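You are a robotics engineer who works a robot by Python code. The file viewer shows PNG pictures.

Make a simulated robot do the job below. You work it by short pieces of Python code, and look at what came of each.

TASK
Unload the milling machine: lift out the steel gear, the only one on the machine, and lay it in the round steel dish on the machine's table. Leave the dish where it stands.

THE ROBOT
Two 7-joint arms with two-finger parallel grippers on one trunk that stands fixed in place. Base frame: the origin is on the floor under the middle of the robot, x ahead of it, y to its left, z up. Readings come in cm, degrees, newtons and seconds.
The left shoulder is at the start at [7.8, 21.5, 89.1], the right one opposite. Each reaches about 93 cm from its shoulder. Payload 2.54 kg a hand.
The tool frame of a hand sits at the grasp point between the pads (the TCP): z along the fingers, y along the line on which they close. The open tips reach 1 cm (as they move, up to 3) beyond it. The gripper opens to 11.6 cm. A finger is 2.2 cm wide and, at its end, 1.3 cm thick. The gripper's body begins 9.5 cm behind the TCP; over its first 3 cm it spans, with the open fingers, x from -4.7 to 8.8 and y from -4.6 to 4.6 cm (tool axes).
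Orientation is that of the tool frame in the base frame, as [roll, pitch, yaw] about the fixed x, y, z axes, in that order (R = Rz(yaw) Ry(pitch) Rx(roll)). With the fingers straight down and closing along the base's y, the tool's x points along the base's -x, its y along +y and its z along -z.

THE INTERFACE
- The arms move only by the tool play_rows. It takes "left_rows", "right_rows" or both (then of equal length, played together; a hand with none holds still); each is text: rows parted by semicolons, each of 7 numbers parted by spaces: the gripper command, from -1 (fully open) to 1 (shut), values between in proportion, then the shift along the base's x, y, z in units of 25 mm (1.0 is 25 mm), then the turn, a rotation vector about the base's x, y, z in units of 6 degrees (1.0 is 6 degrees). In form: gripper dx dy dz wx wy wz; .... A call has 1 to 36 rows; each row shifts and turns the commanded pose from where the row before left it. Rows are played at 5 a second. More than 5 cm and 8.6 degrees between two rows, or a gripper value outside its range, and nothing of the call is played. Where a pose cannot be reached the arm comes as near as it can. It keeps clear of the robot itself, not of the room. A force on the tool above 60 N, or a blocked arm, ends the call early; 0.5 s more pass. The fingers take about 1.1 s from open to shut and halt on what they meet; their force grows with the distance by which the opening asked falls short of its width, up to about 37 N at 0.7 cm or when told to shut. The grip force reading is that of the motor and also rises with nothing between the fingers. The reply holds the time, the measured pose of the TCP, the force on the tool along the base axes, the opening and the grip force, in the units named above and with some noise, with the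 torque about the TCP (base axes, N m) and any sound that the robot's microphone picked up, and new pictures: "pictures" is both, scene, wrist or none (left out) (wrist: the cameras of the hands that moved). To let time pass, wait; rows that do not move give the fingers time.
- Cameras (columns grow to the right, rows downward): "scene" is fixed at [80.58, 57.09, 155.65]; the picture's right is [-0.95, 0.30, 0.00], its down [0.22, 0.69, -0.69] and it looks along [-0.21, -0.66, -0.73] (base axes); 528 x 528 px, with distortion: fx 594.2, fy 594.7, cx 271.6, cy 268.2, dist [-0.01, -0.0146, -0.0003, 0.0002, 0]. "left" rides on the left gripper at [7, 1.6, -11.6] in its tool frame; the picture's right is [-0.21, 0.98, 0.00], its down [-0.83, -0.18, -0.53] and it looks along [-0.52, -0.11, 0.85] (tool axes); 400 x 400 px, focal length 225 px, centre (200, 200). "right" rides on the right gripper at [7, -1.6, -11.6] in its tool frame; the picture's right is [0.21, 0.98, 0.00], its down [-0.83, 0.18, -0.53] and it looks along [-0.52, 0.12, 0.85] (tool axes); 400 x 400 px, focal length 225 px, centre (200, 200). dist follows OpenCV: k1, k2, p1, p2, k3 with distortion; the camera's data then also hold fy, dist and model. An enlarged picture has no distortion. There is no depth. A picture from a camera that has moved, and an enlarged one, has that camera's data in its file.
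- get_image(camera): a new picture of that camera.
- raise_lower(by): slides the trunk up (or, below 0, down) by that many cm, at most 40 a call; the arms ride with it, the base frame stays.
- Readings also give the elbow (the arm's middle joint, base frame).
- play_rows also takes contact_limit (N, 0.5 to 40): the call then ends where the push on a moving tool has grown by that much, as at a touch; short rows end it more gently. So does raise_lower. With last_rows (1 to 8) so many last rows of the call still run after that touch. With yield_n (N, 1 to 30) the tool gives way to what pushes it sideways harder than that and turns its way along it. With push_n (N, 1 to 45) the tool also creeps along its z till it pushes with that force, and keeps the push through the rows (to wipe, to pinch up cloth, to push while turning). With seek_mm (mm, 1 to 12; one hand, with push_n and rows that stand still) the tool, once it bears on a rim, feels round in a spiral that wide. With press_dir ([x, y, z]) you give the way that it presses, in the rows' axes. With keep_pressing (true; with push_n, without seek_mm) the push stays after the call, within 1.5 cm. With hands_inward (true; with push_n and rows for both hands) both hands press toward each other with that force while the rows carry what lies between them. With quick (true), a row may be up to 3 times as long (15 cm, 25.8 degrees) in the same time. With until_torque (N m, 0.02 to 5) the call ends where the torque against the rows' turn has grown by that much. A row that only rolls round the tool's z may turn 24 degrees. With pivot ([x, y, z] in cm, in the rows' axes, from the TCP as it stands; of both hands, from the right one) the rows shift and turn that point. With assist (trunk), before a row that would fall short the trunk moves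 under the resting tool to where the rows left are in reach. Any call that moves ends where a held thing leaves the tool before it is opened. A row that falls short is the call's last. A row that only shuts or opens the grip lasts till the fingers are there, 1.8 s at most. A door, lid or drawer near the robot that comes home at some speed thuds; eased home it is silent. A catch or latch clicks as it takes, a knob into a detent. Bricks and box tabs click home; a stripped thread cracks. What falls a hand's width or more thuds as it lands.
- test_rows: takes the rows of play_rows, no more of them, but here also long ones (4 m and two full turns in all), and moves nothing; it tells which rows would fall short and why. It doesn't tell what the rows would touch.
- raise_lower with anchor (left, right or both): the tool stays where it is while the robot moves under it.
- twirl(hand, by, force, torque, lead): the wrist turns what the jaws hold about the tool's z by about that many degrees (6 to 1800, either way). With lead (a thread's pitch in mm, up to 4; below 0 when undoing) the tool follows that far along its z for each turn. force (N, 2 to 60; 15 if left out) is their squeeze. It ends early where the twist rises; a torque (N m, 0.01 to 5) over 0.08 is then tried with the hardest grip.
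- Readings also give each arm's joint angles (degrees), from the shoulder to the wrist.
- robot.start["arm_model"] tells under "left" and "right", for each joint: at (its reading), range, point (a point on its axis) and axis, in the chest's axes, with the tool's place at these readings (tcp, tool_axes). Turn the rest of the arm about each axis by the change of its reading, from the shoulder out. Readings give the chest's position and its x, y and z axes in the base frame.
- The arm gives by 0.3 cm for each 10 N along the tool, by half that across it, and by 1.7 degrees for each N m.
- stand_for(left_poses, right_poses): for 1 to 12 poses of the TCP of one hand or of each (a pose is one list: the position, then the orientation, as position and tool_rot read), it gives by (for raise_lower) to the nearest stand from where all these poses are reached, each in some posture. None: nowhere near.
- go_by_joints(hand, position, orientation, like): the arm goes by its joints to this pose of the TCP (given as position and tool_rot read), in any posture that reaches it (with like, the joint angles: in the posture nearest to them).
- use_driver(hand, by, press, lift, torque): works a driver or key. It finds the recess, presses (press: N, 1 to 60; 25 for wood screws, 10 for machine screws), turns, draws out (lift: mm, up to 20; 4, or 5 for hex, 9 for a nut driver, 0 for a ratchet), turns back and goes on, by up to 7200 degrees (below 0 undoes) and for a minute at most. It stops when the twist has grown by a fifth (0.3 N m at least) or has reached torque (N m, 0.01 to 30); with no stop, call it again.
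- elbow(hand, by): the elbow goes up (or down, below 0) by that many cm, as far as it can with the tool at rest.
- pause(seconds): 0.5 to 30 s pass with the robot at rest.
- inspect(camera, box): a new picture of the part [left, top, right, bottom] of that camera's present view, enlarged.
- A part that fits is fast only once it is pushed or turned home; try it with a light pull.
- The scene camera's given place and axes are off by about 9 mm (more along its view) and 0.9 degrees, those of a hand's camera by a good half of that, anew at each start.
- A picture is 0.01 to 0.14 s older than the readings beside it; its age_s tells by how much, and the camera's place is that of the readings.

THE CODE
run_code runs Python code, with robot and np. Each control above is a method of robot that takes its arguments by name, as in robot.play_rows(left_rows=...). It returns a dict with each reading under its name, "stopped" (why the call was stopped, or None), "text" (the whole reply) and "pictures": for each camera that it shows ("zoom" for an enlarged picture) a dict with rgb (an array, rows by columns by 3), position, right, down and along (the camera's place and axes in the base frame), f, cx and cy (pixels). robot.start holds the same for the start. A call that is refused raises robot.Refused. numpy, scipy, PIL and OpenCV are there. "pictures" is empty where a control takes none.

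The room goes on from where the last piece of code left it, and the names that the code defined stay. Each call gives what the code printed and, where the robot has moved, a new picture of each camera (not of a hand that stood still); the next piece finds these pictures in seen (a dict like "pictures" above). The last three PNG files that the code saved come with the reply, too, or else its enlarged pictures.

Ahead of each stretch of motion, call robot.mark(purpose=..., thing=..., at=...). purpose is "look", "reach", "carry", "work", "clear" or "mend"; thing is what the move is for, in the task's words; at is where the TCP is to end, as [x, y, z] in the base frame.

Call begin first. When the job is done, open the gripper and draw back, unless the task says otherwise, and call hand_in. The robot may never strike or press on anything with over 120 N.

Request:
begin()

```text
The code runs in /workdir/runs/start0.
time: 0.0
left_position: [44.22, 19.3, 109.77]
left_tool_rot: [-179.9, 0.0, 180.0]
left_ft_force: [-0.4, -0.1, 0.1]
left_torque: [-0.01, 0.02, 0.01]
left_grip_width: 11.6
left_finger_force: 0.0
left_joint angles: [157.8, 30.8, -119.6, 74.8, 141.6, -115.2, 40.5]
left_elbow: [20.24, 37.96, 117.53]
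right_position: [32.26, -8.28, 113.97]
right_tool_rot: [180.0, -0.1, 180.0]
right_ft_force: [-0.5, -0.2, 0.4]
right_torque: [-0.04, 0.01, 0.02]
right_grip_width: 11.6
right_finger_force: 0.0
right_joint angles: [167.9, 22.4, -113.2, 79.1, -22.1, 115.2, -122.6]
right_elbow: [15.61, -33.57, 121.3]
trunk travel left (down, up): [-12.8, 16.1]
chest position: [4.77, -0.1, 89.06]
chest axes: [[1.0, 0.0, 0.0], [0.0, 1.0, 0.0], [0.0, 0.0, 1.0]]
at 0 s; pictures: scene, right, left
```

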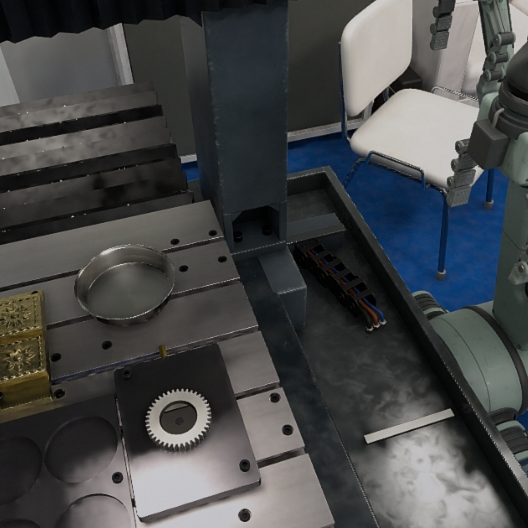

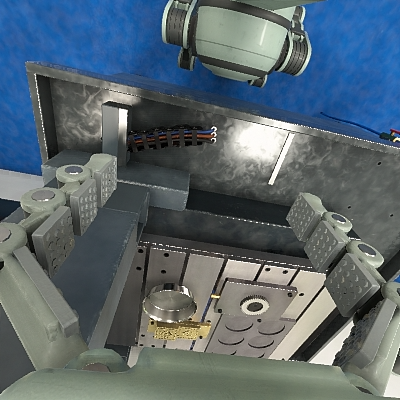

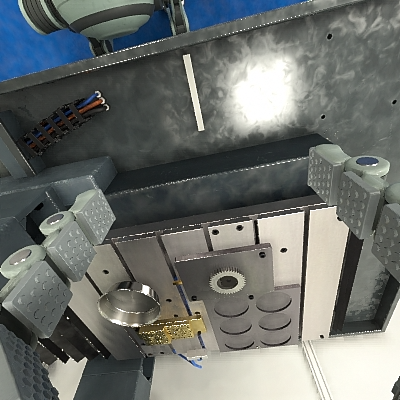

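```python
from PIL import Image
import cv2
S=robot.start
print(S.keys())
for k,p in S['pictures'].items():
    print(k,{a:b for a,b in p.items() if a!='rgb'})
print(S['arm_model'])
z1=robot.inspect(camera='scene',box=[110,340,270,500])
z2=robot.inspect(camera='scene',box=[55,215,195,355])
z3=robot.inspect(camera='left',box=[170,225,290,345])
for z in (z1,z2,z3): print({a:b for a,b in z['pictures']['zoom'].items() if a!='rgb'}, z['pictures']['zoom']['rgb'].shape)
```

```text
dict_keys(['stopped', 'text', 'time', 'left_position', 'left_tool_rot', 'left_ft_force', 'left_torque', 'left_grip_width', 'left_finger_force', 'left_joint angles', 'left_elbow', 'right_position', 'right_tool_rot', 'right_ft_force', 'right_torque', 'right_grip_width', 'right_finger_force', 'right_joint angles', 'right_elbow', 'trunk travel left (down, up)', 'chest position', 'chest axes', 'pictures', 'arm_model'])
scene {'position': array([ 80.58,  57.09, 155.65]), 'right': array([-0.9537,  0.3007,  0.    ]), 'down': array([ 0.2186,  0.6931, -0.6869]), 'along': array([-0.2066, -0.6551, -0.7268]), 'f': 594.2, 'cx': 271.6, 'cy': 268.2, 'fy': 594.7, 'dist': array([-0.01  , -0.0146, -0.0003,  0.0002,  0.    ]), 'model': 'radial', 'age_s': 0.087}
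right {'position': array([ 25.28,  -9.85, 125.5 ]), 'right': array([-2.154e-01,  9.765e-01,  8.000e-04]), 'down': array([0.8251, 0.1815, 0.5351]), 'along': array([ 0.5224,  0.1159, -0.8448]), 'f': 224.6, 'cx': 200.0, 'cy': 200.0, 'age_s': 0.044}
left {'position': array([ 37.17,  20.8 , 121.42]), 'right': array([ 0.2143,  0.9767, -0.002 ]), 'down': array([ 0.8268, -0.1804,  0.5328]), 'along': array([ 0.5202, -0.1159, -0.8462]), 'f': 224.6, 'cx': 200.0, 'cy': 200.0, 'age_s': 0.037}
{'left': {'at': [157.77, 30.75, -119.57, 74.77, 141.63, -115.17, 40.46], 'range': [[-66.0, 170.0], [-23.0, 147.0], [-147.0, 147.0], [2.0, 144.0], [-164.0, 164.0], [-115.0, 115.0], [-172.0, 172.0]], 'point': [[3.0, 15.06, 0.0], [3.0, 21.5, 0.0], [6.41, 26.87, 8.35], [15.63, 37.9, 28.29], [23.42, 32.9, 34.34], [39.34, 19.33, 44.19], [39.34, 19.32, 38.69]], 'axis': [[0.0, -1.0, 0.0], [-0.9257, 0.0, 0.3784], [-0.3252, -0.5114, -0.7955], [0.7096, 0.4241, -0.5627], [-0.6886, 0.5868, -0.426], [-0.6491, -0.7607, 0.0014], [0.0003, 0.0016, 1.0]], 'slides': [False, False, False, False, False, False, False], 'tcp': [39.34, 19.29, 20.69], 'tool_axes': [[-1.0, 0.0002, 0.0003], [0.0002, 1.0, -0.0016], [-0.0003, -0.0016, -1.0]]}, 'right': {'at': [167.87, 22.43, -113.19, 79.13, -22.07, 115.16, -122.57], 'range': [[-66.0, 170.0], [-23.0, 147.0], [-147.0, 147.0], [2.0, 144.0], [-164.0, 164.0], [-115.0, 115.0], [-172.0, 172.0]], 'point': [[3.0, -15.06, 0.0], [3.0, -21.5, 0.0], [5.04, -25.51, 9.49], [10.72, -33.15, 32.15], [16.22, -25.93, 38.46], [27.49, -8.3, 48.31], [27.49, -8.3, 42.81]], 'axis': [[0.0, -1.0, 0.0], [0.9777, 0.0, -0.2101], [0.1942, -0.3815, 0.9037], [-0.8671, 0.364, 0.34], [0.4871, 0.7624, 0.4259], [-0.8427, 0.5384, 0.0001], [0.0004, 0.0007, -1.0]], 'slides': [False, False, False, False, False, False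, False], 'tcp': [27.5, -8.28, 24.81], 'tool_axes': [[-1.0, 0.0, -0.0004], [0.0, 1.0, 0.0007], [0.0004, 0.0007, -1.0]]}}
{'position': array([ 80.58,  57.09, 155.65]), 'right': array([-0.9537,  0.3007,  0.    ]), 'down': array([ 0.2186,  0.6931, -0.6869]), 'along': array([-0.2066, -0.6551, -0.7268]), 'f': 1951.7, 'cx': 532.9, 'cy': -235.7, 'age_s': 0.087} (528, 528, 3)
{'position': array([ 80.58,  57.09, 155.65]), 'right': array([-0.9537,  0.3007,  0.    ]), 'down': array([ 0.2186,  0.6931, -0.6869]), 'along': array([-0.2066, -0.6551, -0.7268]), 'f': 2232.6, 'cx': 815.7, 'cy': 200.6, 'age_s': 0.087} (528, 528, 3)
{'position': array([ 37.17,  20.8 , 121.42]), 'right': array([ 0.2143,  0.9767, -0.002 ]), 'down': array([ 0.8268, -0.1804,  0.5328]), 'along': array([ 0.5202, -0.1159, -0.8462]), 'f': 748.7, 'cx': 100.0, 'cy': -83.3, 'age_s': 0.037} (400, 400, 3)
at 0 s; pictures: 002_zoom.png, 003_zoom.png, 004_zoom.png
```

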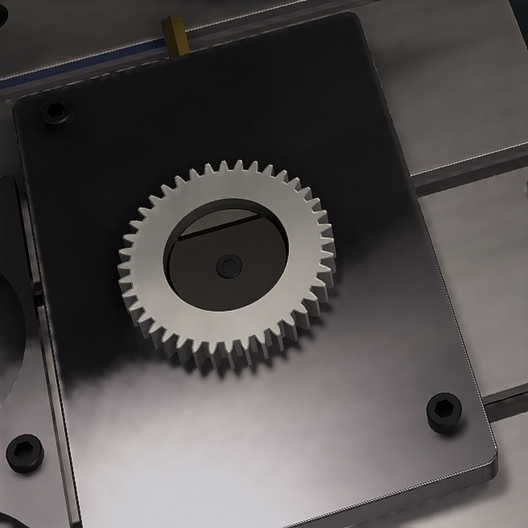

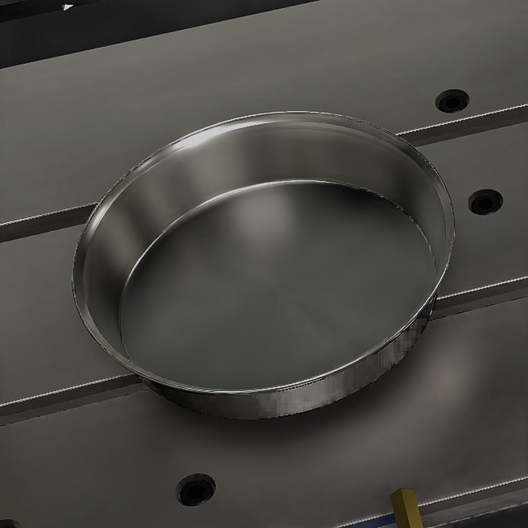

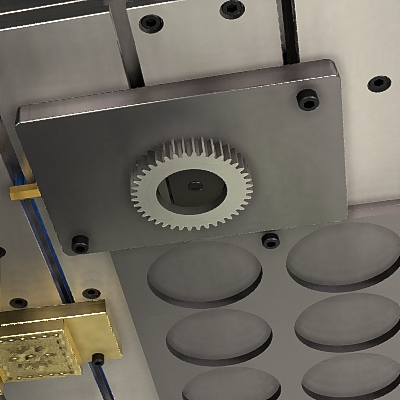

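```python
z4=robot.inspect(camera='scene',box=[135,375,223,463])
z5=robot.inspect(camera='left',box=[195,248,262,315])
z6=robot.inspect(camera='right',box=[220,272,287,339])
for z in (z4,z5,z6): print({a:b for a,b in z['pictures']['zoom'].items() if a!='rgb'}, z['pictures']['zoom']['rgb'].shape)
```

```text
{'position': array([ 80.58,  57.09, 155.65]), 'right': array([-0.9537,  0.3007,  0.    ]), 'down': array([ 0.2186,  0.6931, -0.6869]), 'along': array([-0.2066, -0.6551, -0.7268]), 'f': 3551.4, 'cx': 818.5, 'cy': -638.4, 'age_s': 0.087} (528, 528, 3)
{'position': array([ 37.17,  20.8 , 121.42]), 'right': array([ 0.2143,  0.9767, -0.002 ]), 'down': array([ 0.8268, -0.1804,  0.5328]), 'along': array([ 0.5202, -0.1159, -0.8462]), 'f': 1340.9, 'cx': 29.9, 'cy': -286.6, 'age_s': 0.037} (400, 400, 3)
{'position': array([ 25.28,  -9.85, 125.5 ]), 'right': array([-2.154e-01,  9.765e-01,  8.000e-04]), 'down': array([0.8251, 0.1815, 0.5351]), 'along': array([ 0.5224,  0.1159, -0.8448]), 'f': 1340.9, 'cx': -119.4, 'cy': -429.9, 'age_s': 0.044} (400, 400, 3)
at 0 s; pictures: 005_zoom.png, 006_zoom.png, 007_zoom.png
```

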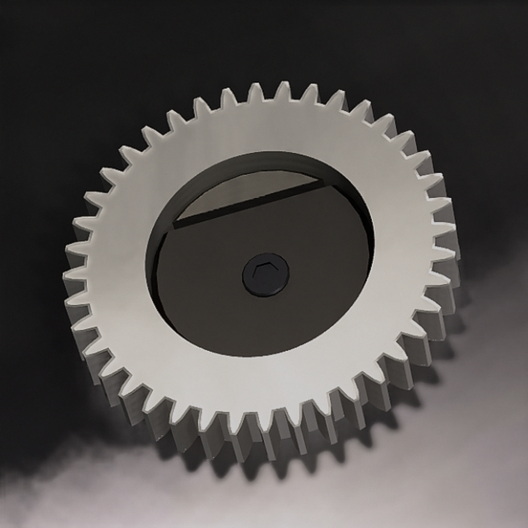

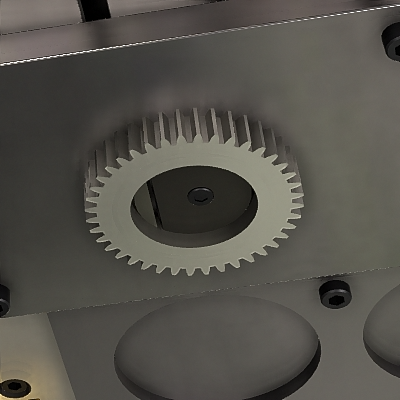

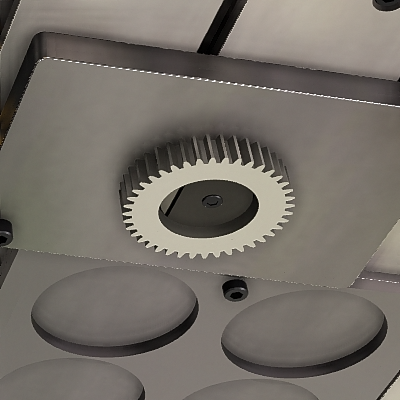

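```python
for k,p in S['pictures'].items():
    im=(255*(p['rgb']/255.)**0.7).astype(np.uint8)
    Image.fromarray(im).resize((1056,1056),Image.LANCZOS).save(f'full_{k}.png')
```

```text
at 0 s; pictures: full_scene.png, full_right.png, full_left.png
```

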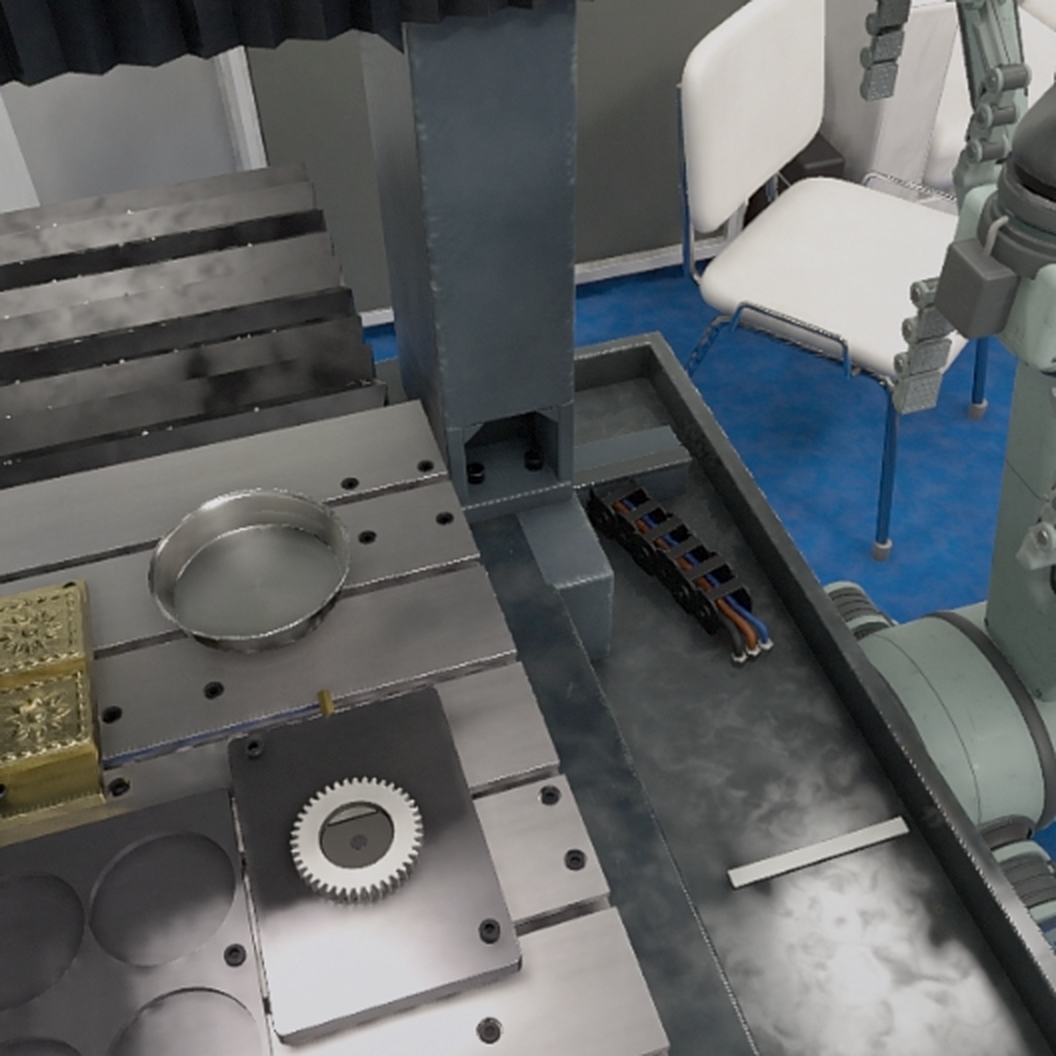

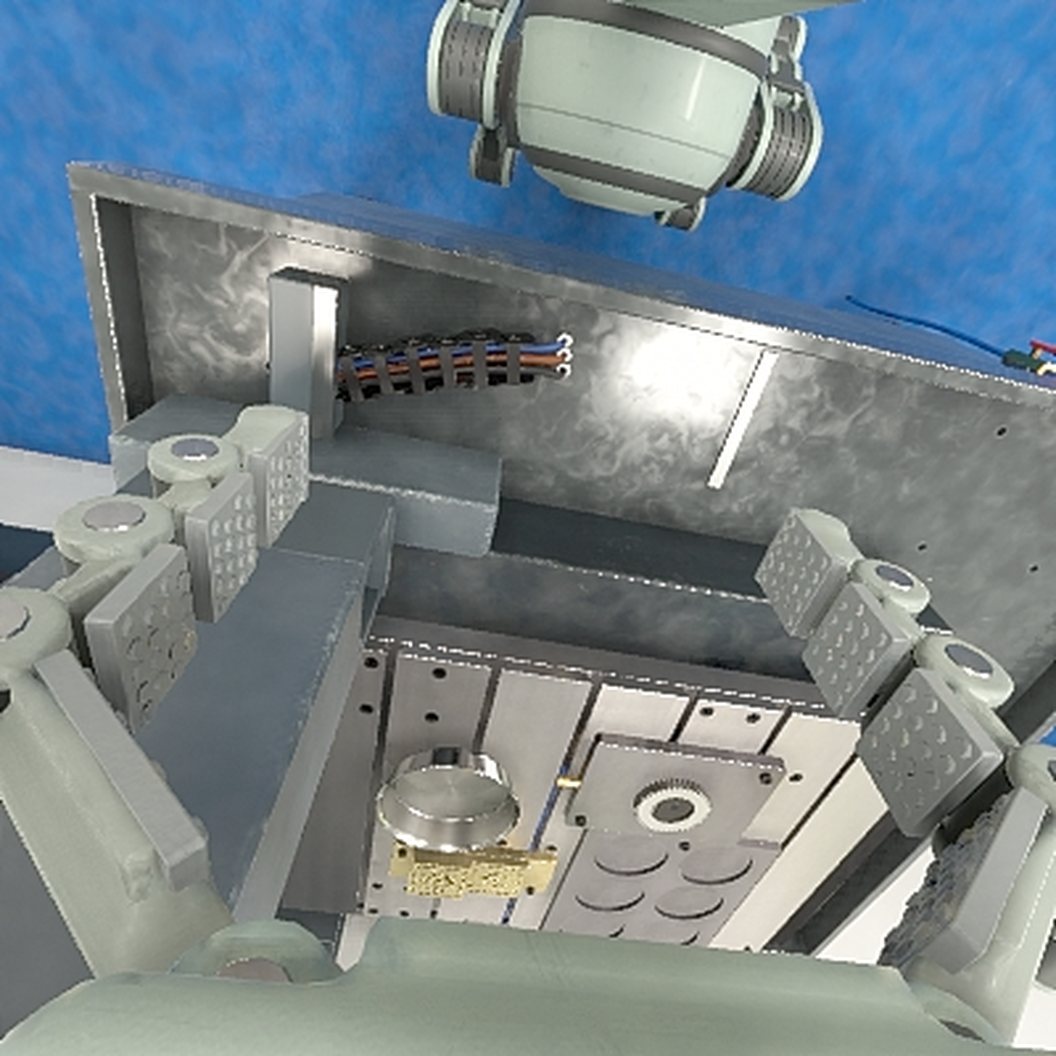

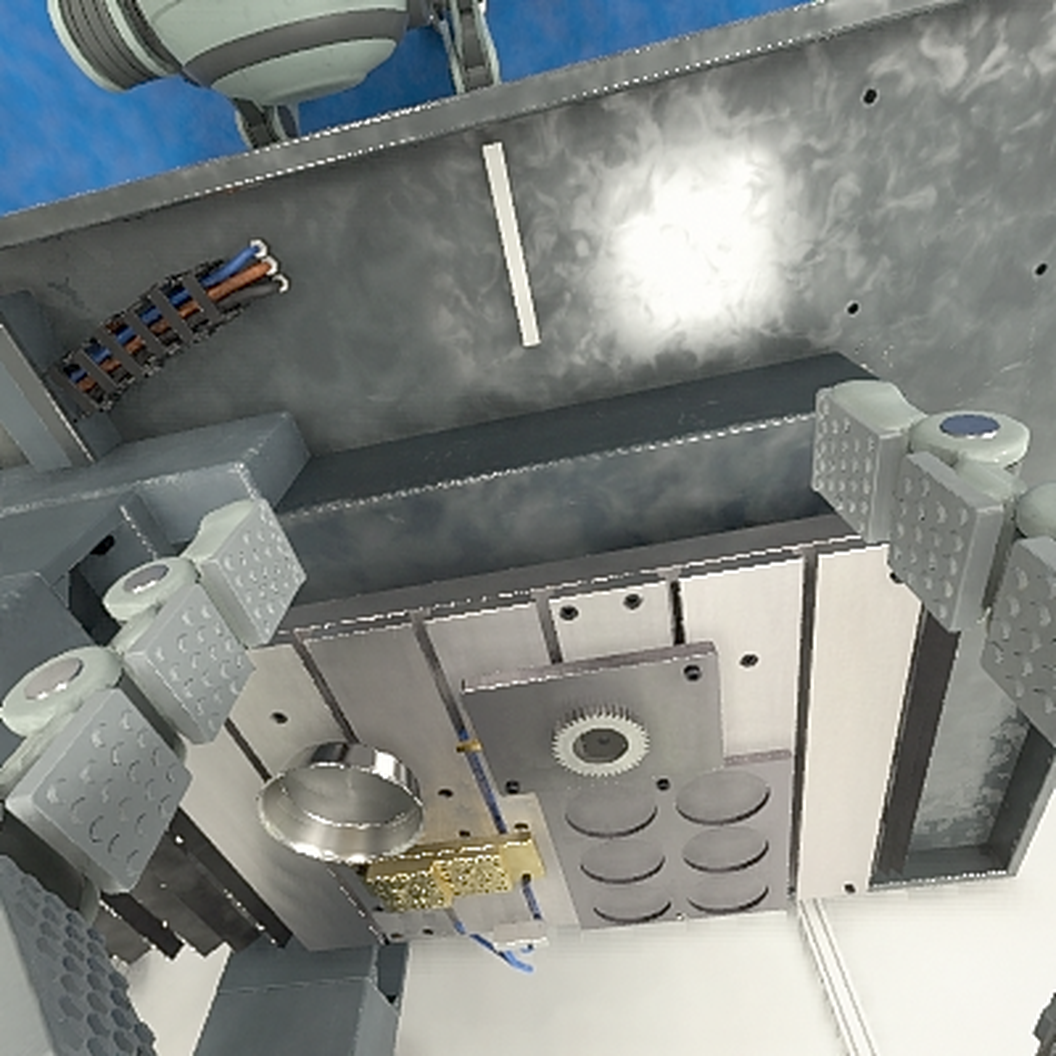

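```python
def P(z): return z['pictures']['zoom']
def ray(p,u,v):
    if 'dist' in p:
        K=np.array([[p['f'],0,p['cx']],[0,p['fy'],p['cy']],[0,0,1]])
        x,y=cv2.undistortPoints(np.array([[[u,v]]],float),K,np.array(p['dist']))[0,0]
    else:
        x,y=(u-p['cx'])/p['f'],(v-p['cy'])/p['f']
    d=np.array(p['along'])+x*np.array(p['right'])+y*np.array(p['down'])
    return np.array(p['position'],float),d/np.linalg.norm(d)
def proj(p,X):
    X=np.atleast_2d(X)-p['position']
    z=X@p['along']
    return np.c_[p['cx']+p['f']*(X@p['right'])/z,p['cy']+p['f']*(X@p['down'])/z]
def tri(obs):
    A=np.zeros((3,3));b=np.zeros(3);R=[ray(*o) for o in obs]
    for o,d in R:
        M=np.eye(3)-np.outer(d,d);A+=M;b+=M@o
    X=np.linalg.solve(A,b)
    return X.round(2),[round(float(np.linalg.norm(np.cross(X-o,d))),2) for o,d in R]
def onz(p,u,v,z):
    o,d=ray(p,u,v);return o+d*(z-o[2])/d[2]
print('stub screw',tri([(P(z4),266,273),(P(z5),200,196),(P(z6),212,200)]))
print('gear top centre',tri([(P(z4),260,254),(P(z5),194,206),(P(z6),208,209)]))
print('screw a',tri([(P(z1),444,410),(P(z3),309,102)]))
print('screw b',tri([(P(z1),55,111),(P(z3),80,246)]))
print('screw c',tri([(P(z1),24,451),(P(z3),271,241),(P(z6),235,292)]))
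z7=robot.inspect(camera='left',box=[90,262,180,352])
z8=robot.inspect(camera='right',box=[128,245,218,335])
z9=robot.inspect(camera='right',box=[205,250,310,355])
```

```text
stub screw (array([80.19, 18.03, 87.92]), [0.31, 0.19, 0.49])
gear top centre (array([80.23, 17.77, 88.33]), [0.29, 0.18, 0.46])
screw a (array([74.08, 25.98, 87.87]), [0.11, 0.11])
screw b (array([85.85,  8.51, 87.52]), [0.02, 0.02])
screw c (array([88.77, 22.6 , 87.02]), [0.29, 0.21, 0.48])
at 0 s; pictures: 008_zoom.png, 009_zoom.png, 010_zoom.png
```

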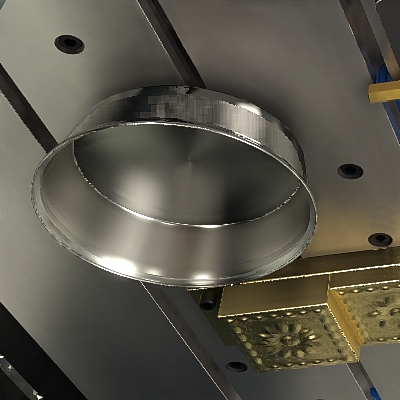

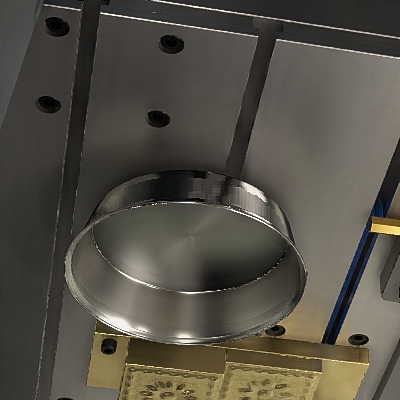

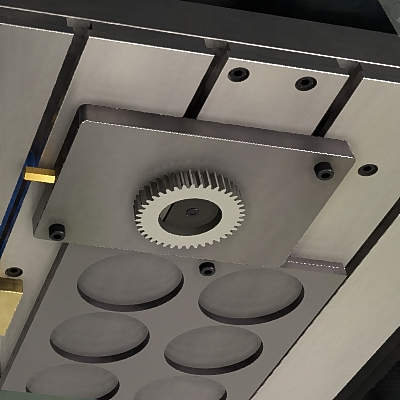

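```python
from scipy.optimize import least_squares
from scipy.spatial.transform import Rotation as Rot
sc=S['pictures']['scene']
pts={
'stub':[('s',P(z4),266,273),('l',P(z5),200,196),('r',P(z6),212,200)],
'a':[('s',P(z1),444,410),('l',P(z3),309,102),('r',P(z9),324,173)],
'b':[('s',P(z1),55,111),('l',P(z3),80,246),('r',P(z9),57,234)],
'c':[('s',P(z1),24,451),('l',P(z3),271,241),('r',P(z6),235,292)],
'h1':[('s',sc,274.3,397.7),('l',P(z3),151,23),('r',P(z9),238,74)],
'h2':[('s',sc,287.3,429.3),('l',P(z3),232,9),('r',P(z9),305,83)],
'h3':[('s',sc,244,514.3),('l',P(z3),379,84),('r',P(z9),367,170)],
'h4':[('s',P(z2),196,489),('l',P(z7),350,171),('r',P(z8),274,331)],
'h5':[('s',P(z2),485,201),('l',P(z7),69,44),('r',P(z8),158,119)],
'h6':[('s',P(z2),452,100),('r',P(z8),48,104)],
'strip':[('s',sc,732/2,880/2),('l',S['pictures']['left'],532/2.64,345/2.64),('r',S['pictures']['right'],714/2.64,487/2.64)],
}
circ={
'rim':[('s',P(z2),[(72,280),(300,111),(455,228),(250,393),(150,381),(380,347),(180,139),(100,205),(400,137),(436,295)]),
       ('l',P(z7),[(31,192),(150,121),(318,220),(205,287),(100,267),(280,161),(70,138),(290,263)]),
       ('r',P(z8),[(65,268),(180,201),(307,272),(190,345),(100,321),(100,219),(270,225)])],
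'bore':[('s',P(z4),[(145,268),(272,151),(375,240),(250,357),(180,187),(340,174),(340,322),(180,335)]),
        ('l',P(z5),[(130,208),(192,165),(258,204),(196,247)]),
        ('r',P(z6),[(158,208),(210,179),(259,207),(208,238)])],
'tips':[('s',P(z4),[(62,274),(285,81),(456,252),(236,434),(120,149),(428,152),(430,336),(100,374)]),
        ('l',P(z5),[(84,208),(304,199),(190,275),(182,137)]),
        ('r',P(z6),[(122,211),(294,205),(205,259),(212,158)])],
'floor':[('s',P(z2),[(121,310),(300,181),(200,207),(400,209),(150,248),(437,270)]),
         ('l',P(z7),[(75,160),(200,226),(120,208),(280,207)]),
         ('r',P(z8),[(95,243),(190,292),(130,277),(260,277)])]
}
def bundle(pts,circ,cams=('s','l','r')):
    pn=list(pts);cn=list(circ)
    x0=[0]*(6*len(cams))
    for n in pn: x0+=list(tri([o[1:] for o in pts[n]])[0])
    init={'rim':[80,-4,89,7],'bore':[80,18,88,2.3],'tips':[80,18,88,4],'floor':[80,-4,86,6]}
    for n in cn: x0+=init[n]
    def cr(x,c,p,u,v):
        i=cams.index(c);e=x[6*i:6*i+6]
        o,d=ray(p,u,v);B=np.c_[p['right'],p['down'],p['along']]
        return o+B@e[:3],Rot.from_rotvec(B@np.radians(e[3:])).apply(d)
    def f(x):
        r=[]
        for i,c in enumerate(cams):
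            s=0.55 if c=='s' else 0.3
            r+=list(x[6*i:6*i+6]/s)
        k=6*len(cams)
        for n in pn:
            X=x[k:k+3];k+=3
            for c,p,u,v in pts[n]:
                o,d=cr(x,c,p,u,v);r+=list(np.cross(X-o,d)/np.linalg.norm(X-o)/np.hypot(1/p['f'],0.001))
        for n in cn:
            C=x[k:k+4];k+=4
            for c,p,uv in circ[n]:
                for u,v in uv:
                    o,d=cr(x,c,p,u,v);t=(C[2]-o[2])/d[2];X=o+d*t
                    r.append((np.linalg.norm(X[:2]-C[:2])-C[3])/(t*np.hypot(2/p['f'],0.001)))
        return np.array(r)
    s=least_squares(f,np.array(x0,float));x=s.x
    sd=np.sqrt(np.diag(np.linalg.inv(s.jac.T@s.jac)))
    print('rms',np.sqrt(np.mean(s.fun**2)))
    for i,c in enumerate(cams):print(c,x[6*i:6*i+6].round(2))
    k=6*len(cams);out={}
    for n in pn: print(n,x[k:k+3].round(2),sd[k:k+3].round(2));out[n]=x[k:k+3];k+=3
    for n in cn: print(n,x[k:k+4].round(2),sd[k:k+4].round(2));out[n]=x[k:k+4];k+=4
    out['x']=x
    return out
B=bundle(pts,circ)
```

```text
rms 2.1335345973085165
s [ 0.54  0.13  0.14 -0.35  0.19  1.28]
l [ 0.11 -0.3   0.51 -0.38  0.39 -0.05]
r [-0.17  0.41 -0.51  0.32  0.29  0.37]
stub [80.11 18.35 88.06] [0.41 0.27 0.41]
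a [74.03 26.39 87.77] [0.38 0.28 0.41]
b [85.3   9.19 87.86] [0.46 0.29 0.43]
c [88.7  22.83 87.21] [0.47 0.3  0.43]
h1 [67.4  17.73 85.74] [0.35 0.26 0.42]
h2 [67.32 22.69 85.76] [0.35 0.27 0.42]
h3 [75.6  31.3  85.76] [0.4  0.31 0.43]
h4 [87.77  1.91 87.03] [0.48 0.3  0.44]
h5 [73.56 -9.02 86.08] [0.41 0.32 0.45]
h6 [ 73.6  -15.45  86.08] [0.43 0.35 0.47]
strip [52.19 18.47 65.54] [0.35 0.32 0.7 ]
rim [82.66 -5.68 90.12  7.44] [0.45 0.31 0.42 0.06]
bore [80.15 18.05 88.49  2.4 ] [0.41 0.27 0.4  0.03]
tips [80.14 18.06 88.54  4.09] [0.41 0.27 0.4  0.04]
floor [82.67 -5.74 87.2   6.27] [0.46 0.33 0.45 0.1 ]
at 0 s; pictures: none, as the robot has not moved
```

```python
pts['h4']=pts['h4'][:2]
B=bundle(pts,circ)
def Rtool(pitch,yaw=0,roll=0):
    # fingers lean forward by pitch from straight down; yaw about vertical; roll about tool z
    R0=np.diag([-1,1,-1.])
    return Rot.from_euler('z',yaw,degrees=True).as_matrix()@Rot.from_euler('y',-pitch,degrees=True).as_matrix()@R0@Rot.from_euler('z',roll,degrees=True).as_matrix()
def eul(R): return list(Rot.from_matrix(R).as_euler('xyz',degrees=True).round(2))
for pitch in (0,15,25,35,45):
    r=robot.stand_for(left_poses=[[80.1,18,88]+eul(Rtool(pitch)),[80.1,18,95]+eul(Rtool(pitch)),[82.6,-5.7,95]+eul(Rtool(pitch,-15)),[82.6,-5.7,87.5]+eul(Rtool(pitch,-15))])
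    print(pitch,r['text'])
```

```text
rms 0.39800234097174747
s [ 0.28  0.38  0.37 -0.1   0.24  0.69]
l [ 0.1   0.07  0.48 -0.08  0.41 -0.22]
r [-0.01  0.07 -0.58 -0.1   0.05  0.22]
stub [80.07 18.39 88.2 ] [0.41 0.28 0.41]
a [73.95 26.37 87.96] [0.38 0.28 0.4 ]
b [85.3   9.28 87.97] [0.45 0.29 0.43]
c [88.59 22.88 87.38] [0.47 0.3  0.43]
h1 [67.4  17.72 85.9 ] [0.35 0.26 0.42]
h2 [67.29 22.66 85.93] [0.35 0.27 0.42]
h3 [75.48 31.25 85.96] [0.4  0.31 0.43]
h4 [87.38  2.1  86.02] [0.48 0.32 0.46]
h5 [73.72 -9.02 86.15] [0.41 0.32 0.45]
h6 [ 73.79 -15.49  86.17] [0.43 0.36 0.47]
strip [52.1  18.31 66.  ] [0.35 0.32 0.69]
rim [82.8  -5.58 90.2   7.42] [0.45 0.31 0.42 0.06]
bore [80.09 18.12 88.65  2.38] [0.41 0.27 0.4  0.03]
tips [80.08 18.12 88.7   4.07] [0.41 0.27 0.4  0.04]
floor [82.76 -5.59 87.34  6.25] [0.46 0.33 0.45 0.09]
0 by: None
15 by: None
25 by: None
35 by: None
45 by: 10.0
at 0 s; pictures: scene
```

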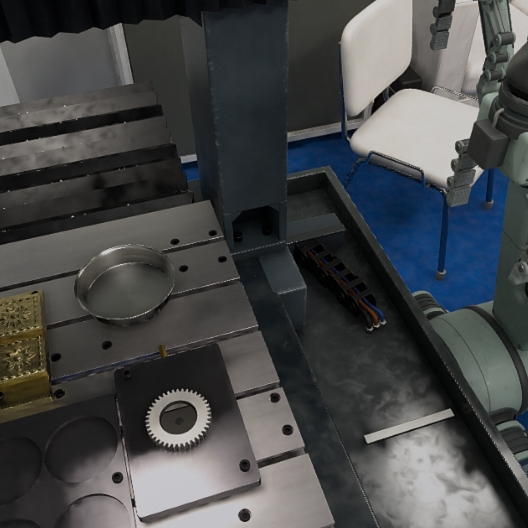

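```python
def corr(p,c,x=None):
    x=B['x'] if x is None else x
    i='slr'.index(c);e=x[6*i:6*i+6];M=np.c_[p['right'],p['down'],p['along']]
    Q=Rot.from_rotvec(M@np.radians(e[3:]));q=dict(p)
    q['position']=p['position']+M@e[:3]
    for k in('right','down','along'):q[k]=Q.apply(np.array(p[k]))
    return q
print('floor centre',tri([(corr(P(z2),'s'),283,297),(corr(P(z7),'l'),190,160),(corr(P(z8),'r'),192,237)]))
print('plate corner +y-x',tri([(corr(P(z1),'s'),498,458),(corr(P(z3),'l'),339,75),(corr(P(z9),'r'),356,157)]))
print('plate corner -y-x',tri([(corr(P(z1),'s'),357,11),(corr(P(z3),'l'),14,124),(corr(P(z9),'r'),82,120)]))
print('plate corner -y+x',tri([(corr(P(z1),'s'),12,98),(corr(P(z3),'l'),65,256),(corr(P(z9),'r'),32,236)]))
# gear thickness: tooth edge top (236,434) to bottom (240,463) in z4
q=corr(P(z4),'s');T=onz(q,236,434,88.68)
for h in(1.0,1.2,1.4,1.6):print(h,proj(q,T-[0,0,h]))
q=corr(P(z5),'l');T=onz(q,182,137,88.68)
for h in(1.0,1.2,1.4,1.6):print(h,proj(q,T-[0,0,h]))
def overlay(q,circles,name,s=2,gam=0.7):
    im=(255*(q['rgb']/255.)**gam).astype(np.uint8);im=cv2.resize(im,None,fx=s,fy=s,interpolation=cv2.INTER_CUBIC)
    t=np.linspace(0,2*np.pi,90)
    for (x,y,z,r),col in circles:
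        for u,v in proj(q,np.c_[x+r*np.cos(t),y+r*np.sin(t),z+0*t]): cv2.circle(im,(int(u*s),int(v*s)),1,col,-1)
    Image.fromarray(im).save(name)
overlay(corr(P(z2),'s'),[(B['rim'],(255,0,0)),(B['floor'],(0,255,0)),((82.78,-5.58,86.1,6.3),(0,200,255))],'o1.png')
za=robot.inspect(camera='scene',box=[420,95,528,215])
Image.fromarray(P(za)['rgb']).save('o2.png')
zb=robot.inspect(camera='scene',box=[0,0,300,300])
Image.fromarray((255*(P(zb)['rgb']/255.)**0.5).astype(np.uint8)).save('o3.png')
cs=corr(sc,'s')
for uv in[(222,215),(287,200),(233,255),(287,243),(210,201)]:print(uv,onz(cs,*uv,86).round(1))
```

```text
floor centre (array([82.72, -5.47, 87.34]), [0.14, 0.07, 0.13])
plate corner +y-x (array([72.57, 28.42, 87.35]), [0.02, 0.08, 0.07])
plate corner -y-x (array([72.45,  7.81, 87.47]), [0.09, 0.06, 0.08])
plate corner -y+x (array([86.92,  7.74, 87.45]), [0.08, 0.01, 0.08])
1.0 [[242.31852554 457.0731926 ]]
1.2 [[243.5350879  461.62150962]]
1.4 [[244.74673999 466.15146884]]
1.6 [[245.95351151 470.66318119]]
1.0 [[179.19414671 115.08475845]]
1.2 [[178.66663106 110.76469443]]
1.4 [[178.14275319 106.47442186]]
1.6 [[177.62247561 102.21363364]]
(222, 215) [ 64.6 -19.6  86. ]
(287, 200) [ 52.5 -19.8  86. ]
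(233, 255) [65.4 -9.6 86. ]
(287, 243) [56.1 -9.4 86. ]
(210, 201) [ 65.7 -23.9  86. ]
at 0 s; pictures: o1.png, o2.png, o3.png
```

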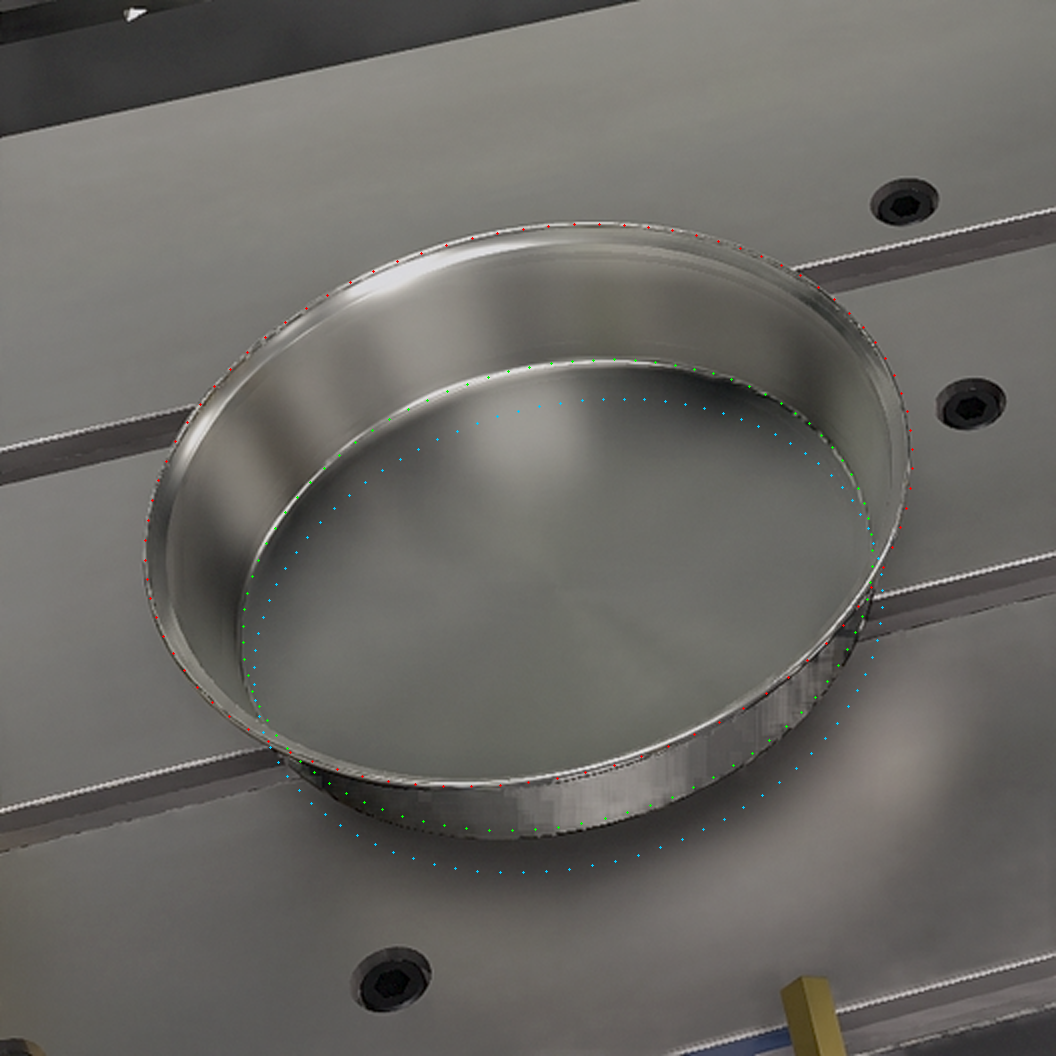

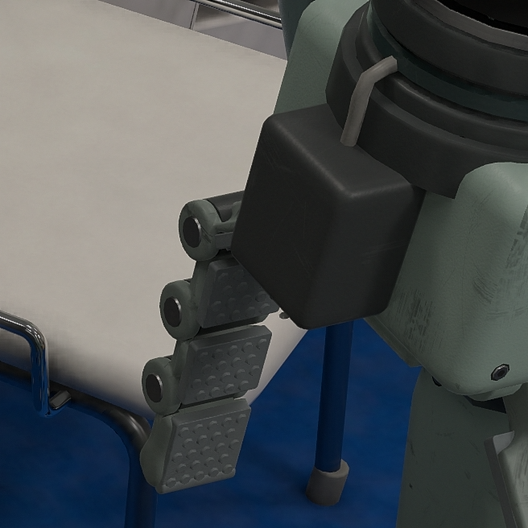

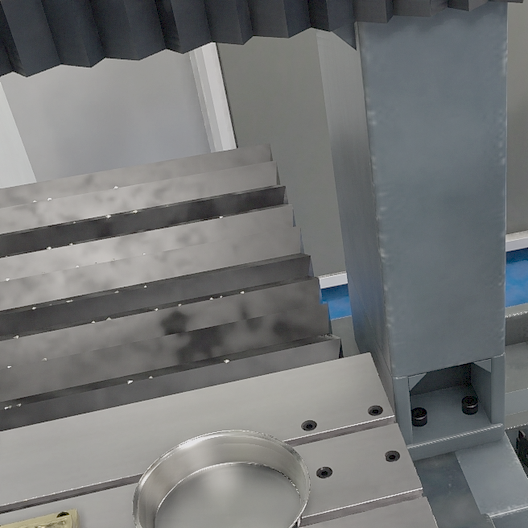

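```python
for pitch in (26,28,30,32,34,36,38,40):
    o=[]
    for yaw in(-20,):
        R=Rtool(pitch,yaw)
        for pos in([79.6,18.3,90],[82.25,-5.4,90],[82.25,-5.4,93.8]):
            o.append(robot.stand_for(left_poses=[pos+eul(R)])['text'].strip())
    print(pitch,o)
AM=S['arm_model']['left']
def fk(q,chest):
    T=np.eye(4);pts_=[]
    for i in range(7):
        a=np.array(AM['axis'][i]);p=np.array(AM['point'][i])
        pts_.append(T[:3,:3]@p+T[:3,3]+chest)
        R=Rot.from_rotvec(a/np.linalg.norm(a)*np.radians(q[i]-AM['at'][i])).as_matrix()
        M=np.eye(4);M[:3,:3]=R;M[:3,3]=p-R@p;T=T@M
    return T[:3,:3]@AM['tcp']+T[:3,3]+chest,T[:3,:3]@np.array(AM['tool_axes']).T,np.array(pts_)
for e in(2,10,20,30,40,74.8):
    q=list(AM['at']);q[3]=e;_,_,pp=fk(q,np.zeros(3));print(e,np.linalg.norm(pp[5]-pp[1]))
```

```text
26 ['by: 10.0', 'by: None', 'by: None']
28 ['by: 10.0', 'by: None', 'by: None']
30 ['by: 10.0', 'by: None', 'by: None']
32 ['by: 10.0', 'by: None', 'by: None']
34 ['by: 10.0', 'by: None', 'by: None']
36 ['by: 10.0', 'by: None', 'by: None']
38 ['by: 10.0', 'by: 10.0', 'by: None']
40 ['by: 10.0', 'by: 10.0', 'by: 10.0']
2 69.05370797009358
10 69.08069385599585
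20 68.64138672888002
30 67.67978940559779
40 66.20322509925523
74.8 57.24421632794905
at 0 s; pictures: scene
```

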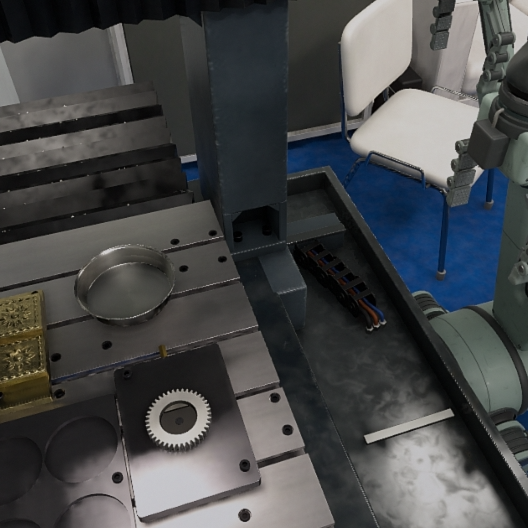

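```python
def pose(r): return np.array(r['left_position'],float),Rot.from_euler('xyz',r['left_tool_rot'],degrees=True).as_matrix()
def row(g,p0,R0,p1,R1):
    w=Rot.from_matrix(R1@R0.T).as_rotvec(degrees=True)/6
    return ' '.join(f'{v:.4f}' for v in [g,*((np.array(p1)-p0)/2.5),*w])
p0,R0=pose(S)
sh=np.array([7.77,21.4,89.06])
for L in(65,66,67,68,68.6,70):
    R=Rtool(32,-20);d=np.array([np.cos(np.radians(20)),-np.sin(np.radians(20)),0.1]);d/=np.linalg.norm(d)
    p=sh+d*L+23.5*R[:,2]
    print(L,p.round(1),robot.test_rows(left_rows=row(-1,p0,R0,p,R))['text'])
```

```text
65 [80.2 -5.  75.6] every row is in reach
66 [81.2 -5.3 75.7] every row is in reach
67 [82.1 -5.7 75.8] every row is in reach
68 [83.1 -6.  75.9] every row is in reach
68.6 [83.6 -6.2 76. ] every row is in reach
70 [84.9 -6.7 76.1] left hand would fall short: row 1 (row 1: the arm is stretched; short by 1.5 cm and 1.0 degrees; no clear posture reaches the last pose from here; it does with the tool turned by [-10.0, -28.0, 0.0] degrees about the base axes; with assist the robot looks for a place from which the rows are in reach)
at 0 s; pictures: scene
```

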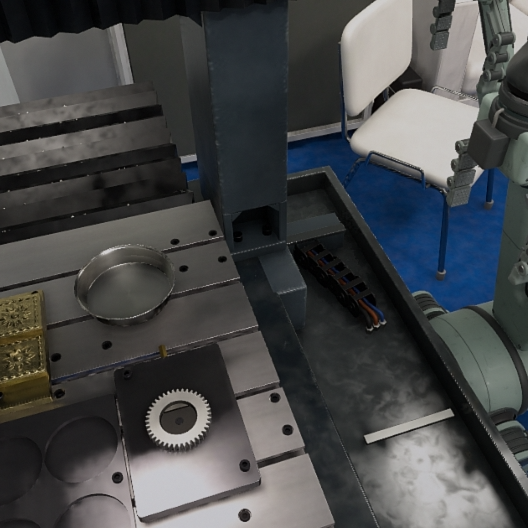

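```python
zf1=robot.inspect(camera='left',box=[0,170,150,320])
zf2=robot.inspect(camera='left',box=[280,130,400,250])
TH=32
Rg=Rtool(TH,-3);Rd=Rtool(TH,-20);dz=np.array([0,0,15.])
W=[(np.array([77,18.2,96])-dz,Rg),(np.array([79.55,18.15,90])-dz,Rg),(np.array([79.55,18.15,94.2])-dz,Rg),(np.array([82.25,-5.4,94.2])-dz,Rd),(np.array([82.25,-5.4,90])-dz,Rd)]
rows=[];a,b=p0,R0
for p,R in W: rows.append(row(-1,a,b,p,R));a,b=p,R
print(robot.test_rows(left_rows=';'.join(rows))['text'])
# overhead: where could the bellows be
for uv in[(100,33),(200,25),(10,42),(150,0)]:
    o,d=ray(cs,*uv)
    print(uv,[(o+d*(y-o[1])/d[1]).round(0) for y in(0,-5,-10,-15)])
cr_=corr(S['pictures']['right'],'r');cl_=corr(S['pictures']['left'],'l')
print('column base corner',tri([(cs,287,200),(cr_,365/2.64,563/2.64),(cl_,45/2.64,573/2.64)]))
```

```text
every row is in reach
(100, 33) [array([ 79.,   0., 130.]), array([ 79.,  -5., 127.]), array([ 79., -10., 125.]), array([ 78., -15., 123.])]
(200, 25) [array([ 69.,   0., 129.]), array([ 68.,  -5., 127.]), array([ 67., -10., 124.]), array([ 66., -15., 122.])]
(10, 42) [array([ 87.,   0., 130.]), array([ 88.,  -5., 128.]), array([ 88., -10., 126.]), array([ 89., -15., 123.])]
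(150, 0) [array([ 74.,   0., 132.]), array([ 73.,  -5., 130.]), array([ 73., -10., 128.]), array([ 72., -15., 126.])]
column base corner (array([ 53.93, -16.23,  88.92]), [0.28, 0.15, 0.38])
at 0 s; pictures: scene, 051_zoom.png, 052_zoom.png
```

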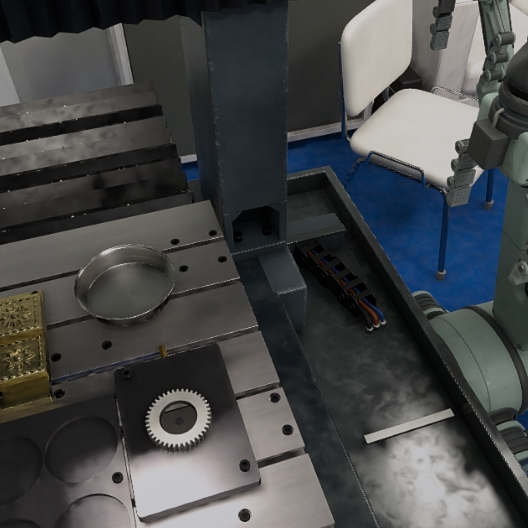

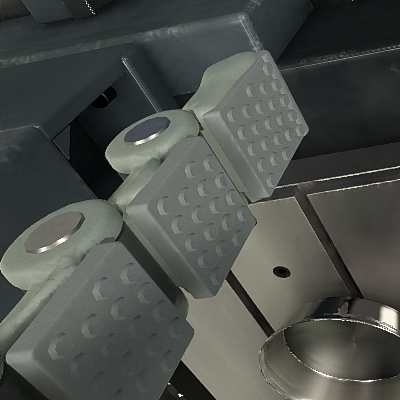

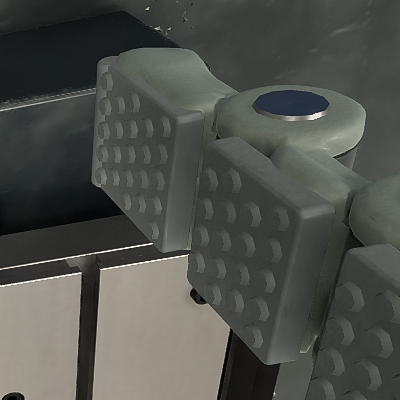

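```python
def totool(p,pos,R):
    q=dict(p);q['position']=R.T@(p['position']-pos)
    for k in('right','down','along'):q[k]=R.T@np.array(p[k])
    return q
def onax(p,u,v,ax,val):
    o,d=ray(p,u,v);return (o+d*(val-o[ax])/d[ax]).round(2)
for nm,f in(('raw',lambda p:p),('corr',lambda p:corr(p,'l'))):
    a=totool(f(P(zf1)),p0,R0);b=totool(f(P(zf2)),p0,R0)
    print(nm,a['position'])
    print(' -y',[onax(a,*uv,1,-5.8) for uv in[(267,50),(309,130),(268,200),(216,112)]])
    print(' +y',[onax(b,*uv,1,5.8) for uv in[(98,60),(92,182),(163,254),(178,122)]])
print([ (R0.T@(tri([(corr(P(za),'s'),*s),(corr(P(zf1),'l'),*l)])[0]-p0)).round(2) for s,l in[((236,476),(267,50)),((161,494),(309,130)),((174,420),(268,200)),((251,402),(216,112))]])
```

```text
raw [  7.05         1.47966464 -11.65260025]
 -y [array([ 1.88, -5.8 ,  0.12]), array([-0.43, -5.8 ,  0.13]), array([-0.32, -5.8 , -2.42]), array([ 1.93, -5.8 , -2.37])]
 +y [array([ 2.41,  5.8 , -1.26]), array([ 0.37,  5.8 , -1.23]), array([ 0.53,  5.8 , -3.51]), array([ 2.45,  5.8 , -3.53])]
corr [  6.72713101   1.51166617 -11.28464361]
 -y [array([ 1.4 , -5.8 ,  0.69]), array([-0.96, -5.8 ,  0.72]), array([-0.84, -5.8 , -1.9 ]), array([ 1.47, -5.8 , -1.86])]
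 +y [array([ 2.2 ,  5.8 , -1.16]), array([ 0.23,  5.8 , -1.16]), array([ 0.37,  5.8 , -3.36]), array([ 2.24,  5.8 , -3.36])]
[array([ 1.8 , -5.23, -0.2 ]), array([-0.4 , -5.26, -0.15]), array([-0.44, -5.45, -2.43]), array([ 1.78, -5.4 , -2.47])]
at 0 s; pictures: none, as the robot has not moved
```

```python
zr1=robot.inspect(camera='right',box=[50,135,150,235])
zr2=robot.inspect(camera='right',box=[265,175,365,275])
zs1=robot.inspect(camera='scene',box=[400,0,488,88])
```

```text
at 0 s; pictures: 055_zoom.png, 056_zoom.png, 057_zoom.png
```

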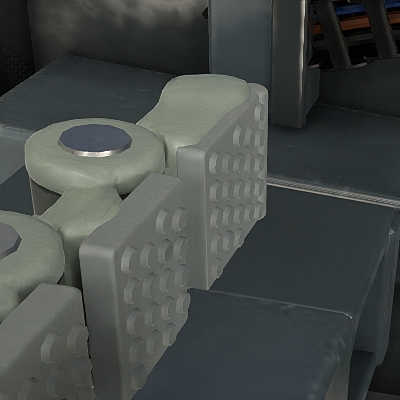

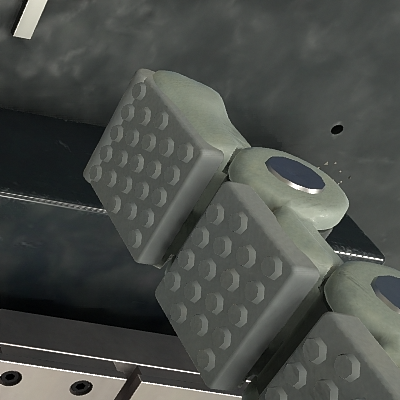

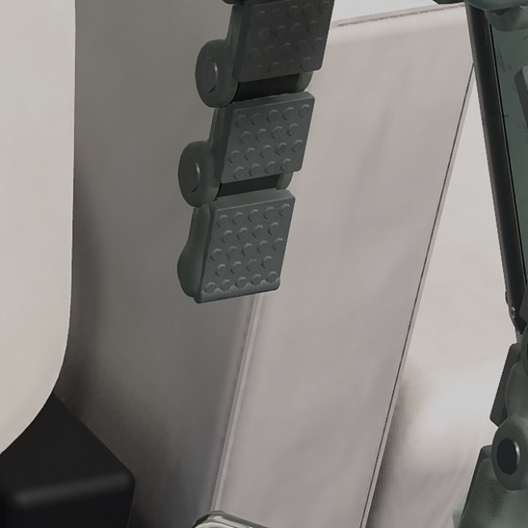

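```python
pr0=np.array(S['right_position']);Rr0=Rot.from_euler('xyz',S['right_tool_rot'],degrees=True).as_matrix()
# (cam,pic,u,v,hand pose, sx, sy, tip?)
order=[(1,1),(-1,1),(-1,0),(1,0)]
fing=[]
def addf(c,p,uvs,hp,sy):
    for (u,v),(sx,t) in zip(uvs,order): fing.append((c,p,u,v,hp,sx,sy,t))
addf('l',P(zf1),[(267,50),(309,130),(268,200),(216,112)],(p0,R0),-1)
addf('l',P(zf2),[(98,60),(92,182),(163,254),(178,122)],(p0,R0),1)
addf('s',P(za),[(236,476),(161,494),(174,420),(251,402)],(p0,R0),-1)
addf('r',P(zr1),[(267,87),(266,215),(208,292),(207,151)],(pr0,Rr0),-1)
addf('r',P(zr2),[(138,69),(83,176),(137,264),(199,149)],(pr0,Rr0),1)
addf('s',P(zs1),[(279,289),(200,303),(214,212),(295,197)],(pr0,Rr0),-1)
def bundle2(pts,circ,fing,cams='slr',show=True):
    pn=list(pts);cn=list(circ)
    x0=[0]*18+[1.1,5.83,1.0,2.4,5.83]
    for n in pn: x0+=list(tri([o[1:] for o in pts[n]])[0])
    init={'rim':[80,-4,89,7],'bore':[80,18,88,2.3],'tips':[80,18,88,4],'floor':[80,-4,86,6]}
    for n in cn: x0+=init[n]
    def cr(x,c,p,u,v):
        i=cams.index(c);e=x[6*i:6*i+6]
        o,d=ray(p,u,v);M=np.c_[p['right'],p['down'],p['along']]
        return o+M@e[:3],Rot.from_rotvec(M@np.radians(e[3:])).apply(d)
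    def f(x):
        r=[]
        for i,c in enumerate(cams):
            s=np.array([.5,.5,1.2,.55,.55,.55]) if c=='s' else np.array([.3,.3,.9,.35,.35,.35])
            r+=list(x[6*i:6*i+6]/s)
        hw,hy,tip,ln,hy2=x[18:23]
        r+=[(hw-1.1)/.1,(hy-5.83)/.08,(tip-1)/.3,(ln-2.4)/.5,(hy2-hy)/.1]
        for c,p,u,v,(pp,RR),sx,sy,t in fing:
            X=pp+RR@[sx*hw,sy*(hy if t else hy2),tip-(0 if t else ln)]
            o,d=cr(x,c,p,u,v);r+=list(np.cross(X-o,d)/(0.15 if c=='s' else 0.06))
        k=23
        for n in pn:
            X=x[k:k+3];k+=3
            for c,p,u,v in pts[n]:
                o,d=cr(x,c,p,u,v);r+=list(np.cross(X-o,d)/np.linalg.norm(X-o)/np.hypot(1/p['f'],0.001))
        for n in cn:
            C=x[k:k+4];k+=4
            for c,p,uv in circ[n]:
                for u,v in uv:
                    o,d=cr(x,c,p,u,v);t=(C[2]-o[2])/d[2];X=o+d*t
                    r.append((np.linalg.norm(X[:2]-C[:2])-C[3])/(t*np.hypot(2/p['f'],0.001)))
        return np.array(r)
    s=least_squares(f,np.array(x0,float));x=s.x
    sd=np.sqrt(np.diag(np.linalg.inv(s.jac.T@s.jac)))
    print('rms',np.sqrt(np.mean(s.fun**2)),'max',np.abs(s.fun).max())
    for i,c in enumerate(cams):print(c,x[6*i:6*i+6].round(2))
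    print('finger',x[18:23].round(2),sd[18:23].round(2))
    k=23;out={}
    for n in pn: print(n,x[k:k+3].round(2),sd[k:k+3].round(2));out[n]=x[k:k+3];k+=3
    for n in cn: print(n,x[k:k+4].round(2),sd[k:k+4].round(2));out[n]=x[k:k+4];k+=4
    out['x']=x
    return out
pts['pc1']=[('s',P(z1),498,458),('l',P(z3),339,75),('r',P(z9),356,157)]
pts['pc2']=[('s',P(z1),357,11),('l',P(z3),14,124),('r',P(z9),82,120)]
pts['pc3']=[('s',P(z1),12,98),('l',P(z3),65,256),('r',P(z9),32,236)]
B=bundle2(pts,circ,fing)
```

```text
rms 0.35819353879920385 max 1.6842897004238597
s [-0.18  0.83  0.63 -0.09 -0.18  0.8 ]
l [-0.19  0.17  1.52 -0.21  0.33 -0.25]
r [-0.44  0.11 -0.35  0.15 -0.33  0.36]
finger [1.1  5.84 0.81 2.28 5.93] [0.02 0.05 0.22 0.05 0.06]
stub [81.1  17.87 87.16] [0.26 0.13 0.32]
a [74.9  25.93 86.92] [0.23 0.15 0.32]
b [86.43  8.64 86.91] [0.28 0.15 0.33]
c [89.72 22.39 86.29] [0.31 0.16 0.34]
h1 [68.27 17.22 84.86] [0.21 0.12 0.32]
h2 [68.16 22.2  84.9 ] [0.21 0.13 0.33]
h3 [76.44 30.85 84.89] [0.26 0.18 0.34]
h4 [88.56  1.38 84.94] [0.3  0.18 0.35]
h5 [74.8  -9.89 85.02] [0.22 0.16 0.32]
h6 [ 74.89 -16.49  85.01] [0.24 0.17 0.33]
strip [52.94 17.73 64.61] [0.23 0.22 0.53]
pc1 [73.5  28.01 86.33] [0.23 0.15 0.32]
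pc2 [73.44  7.2  86.42] [0.21 0.12 0.31]
pc3 [88.08  7.07 86.38] [0.29 0.15 0.33]
rim [83.94 -6.39 89.16  7.52] [0.25 0.15 0.31 0.05]
bore [81.12 17.6  87.61  2.41] [0.25 0.13 0.31 0.03]
tips [81.11 17.61 87.66  4.11] [0.25 0.13 0.31 0.03]
floor [83.94 -6.44 86.25  6.33] [0.27 0.17 0.34 0.09]
at 0 s; pictures: none, as the robot has not moved
```

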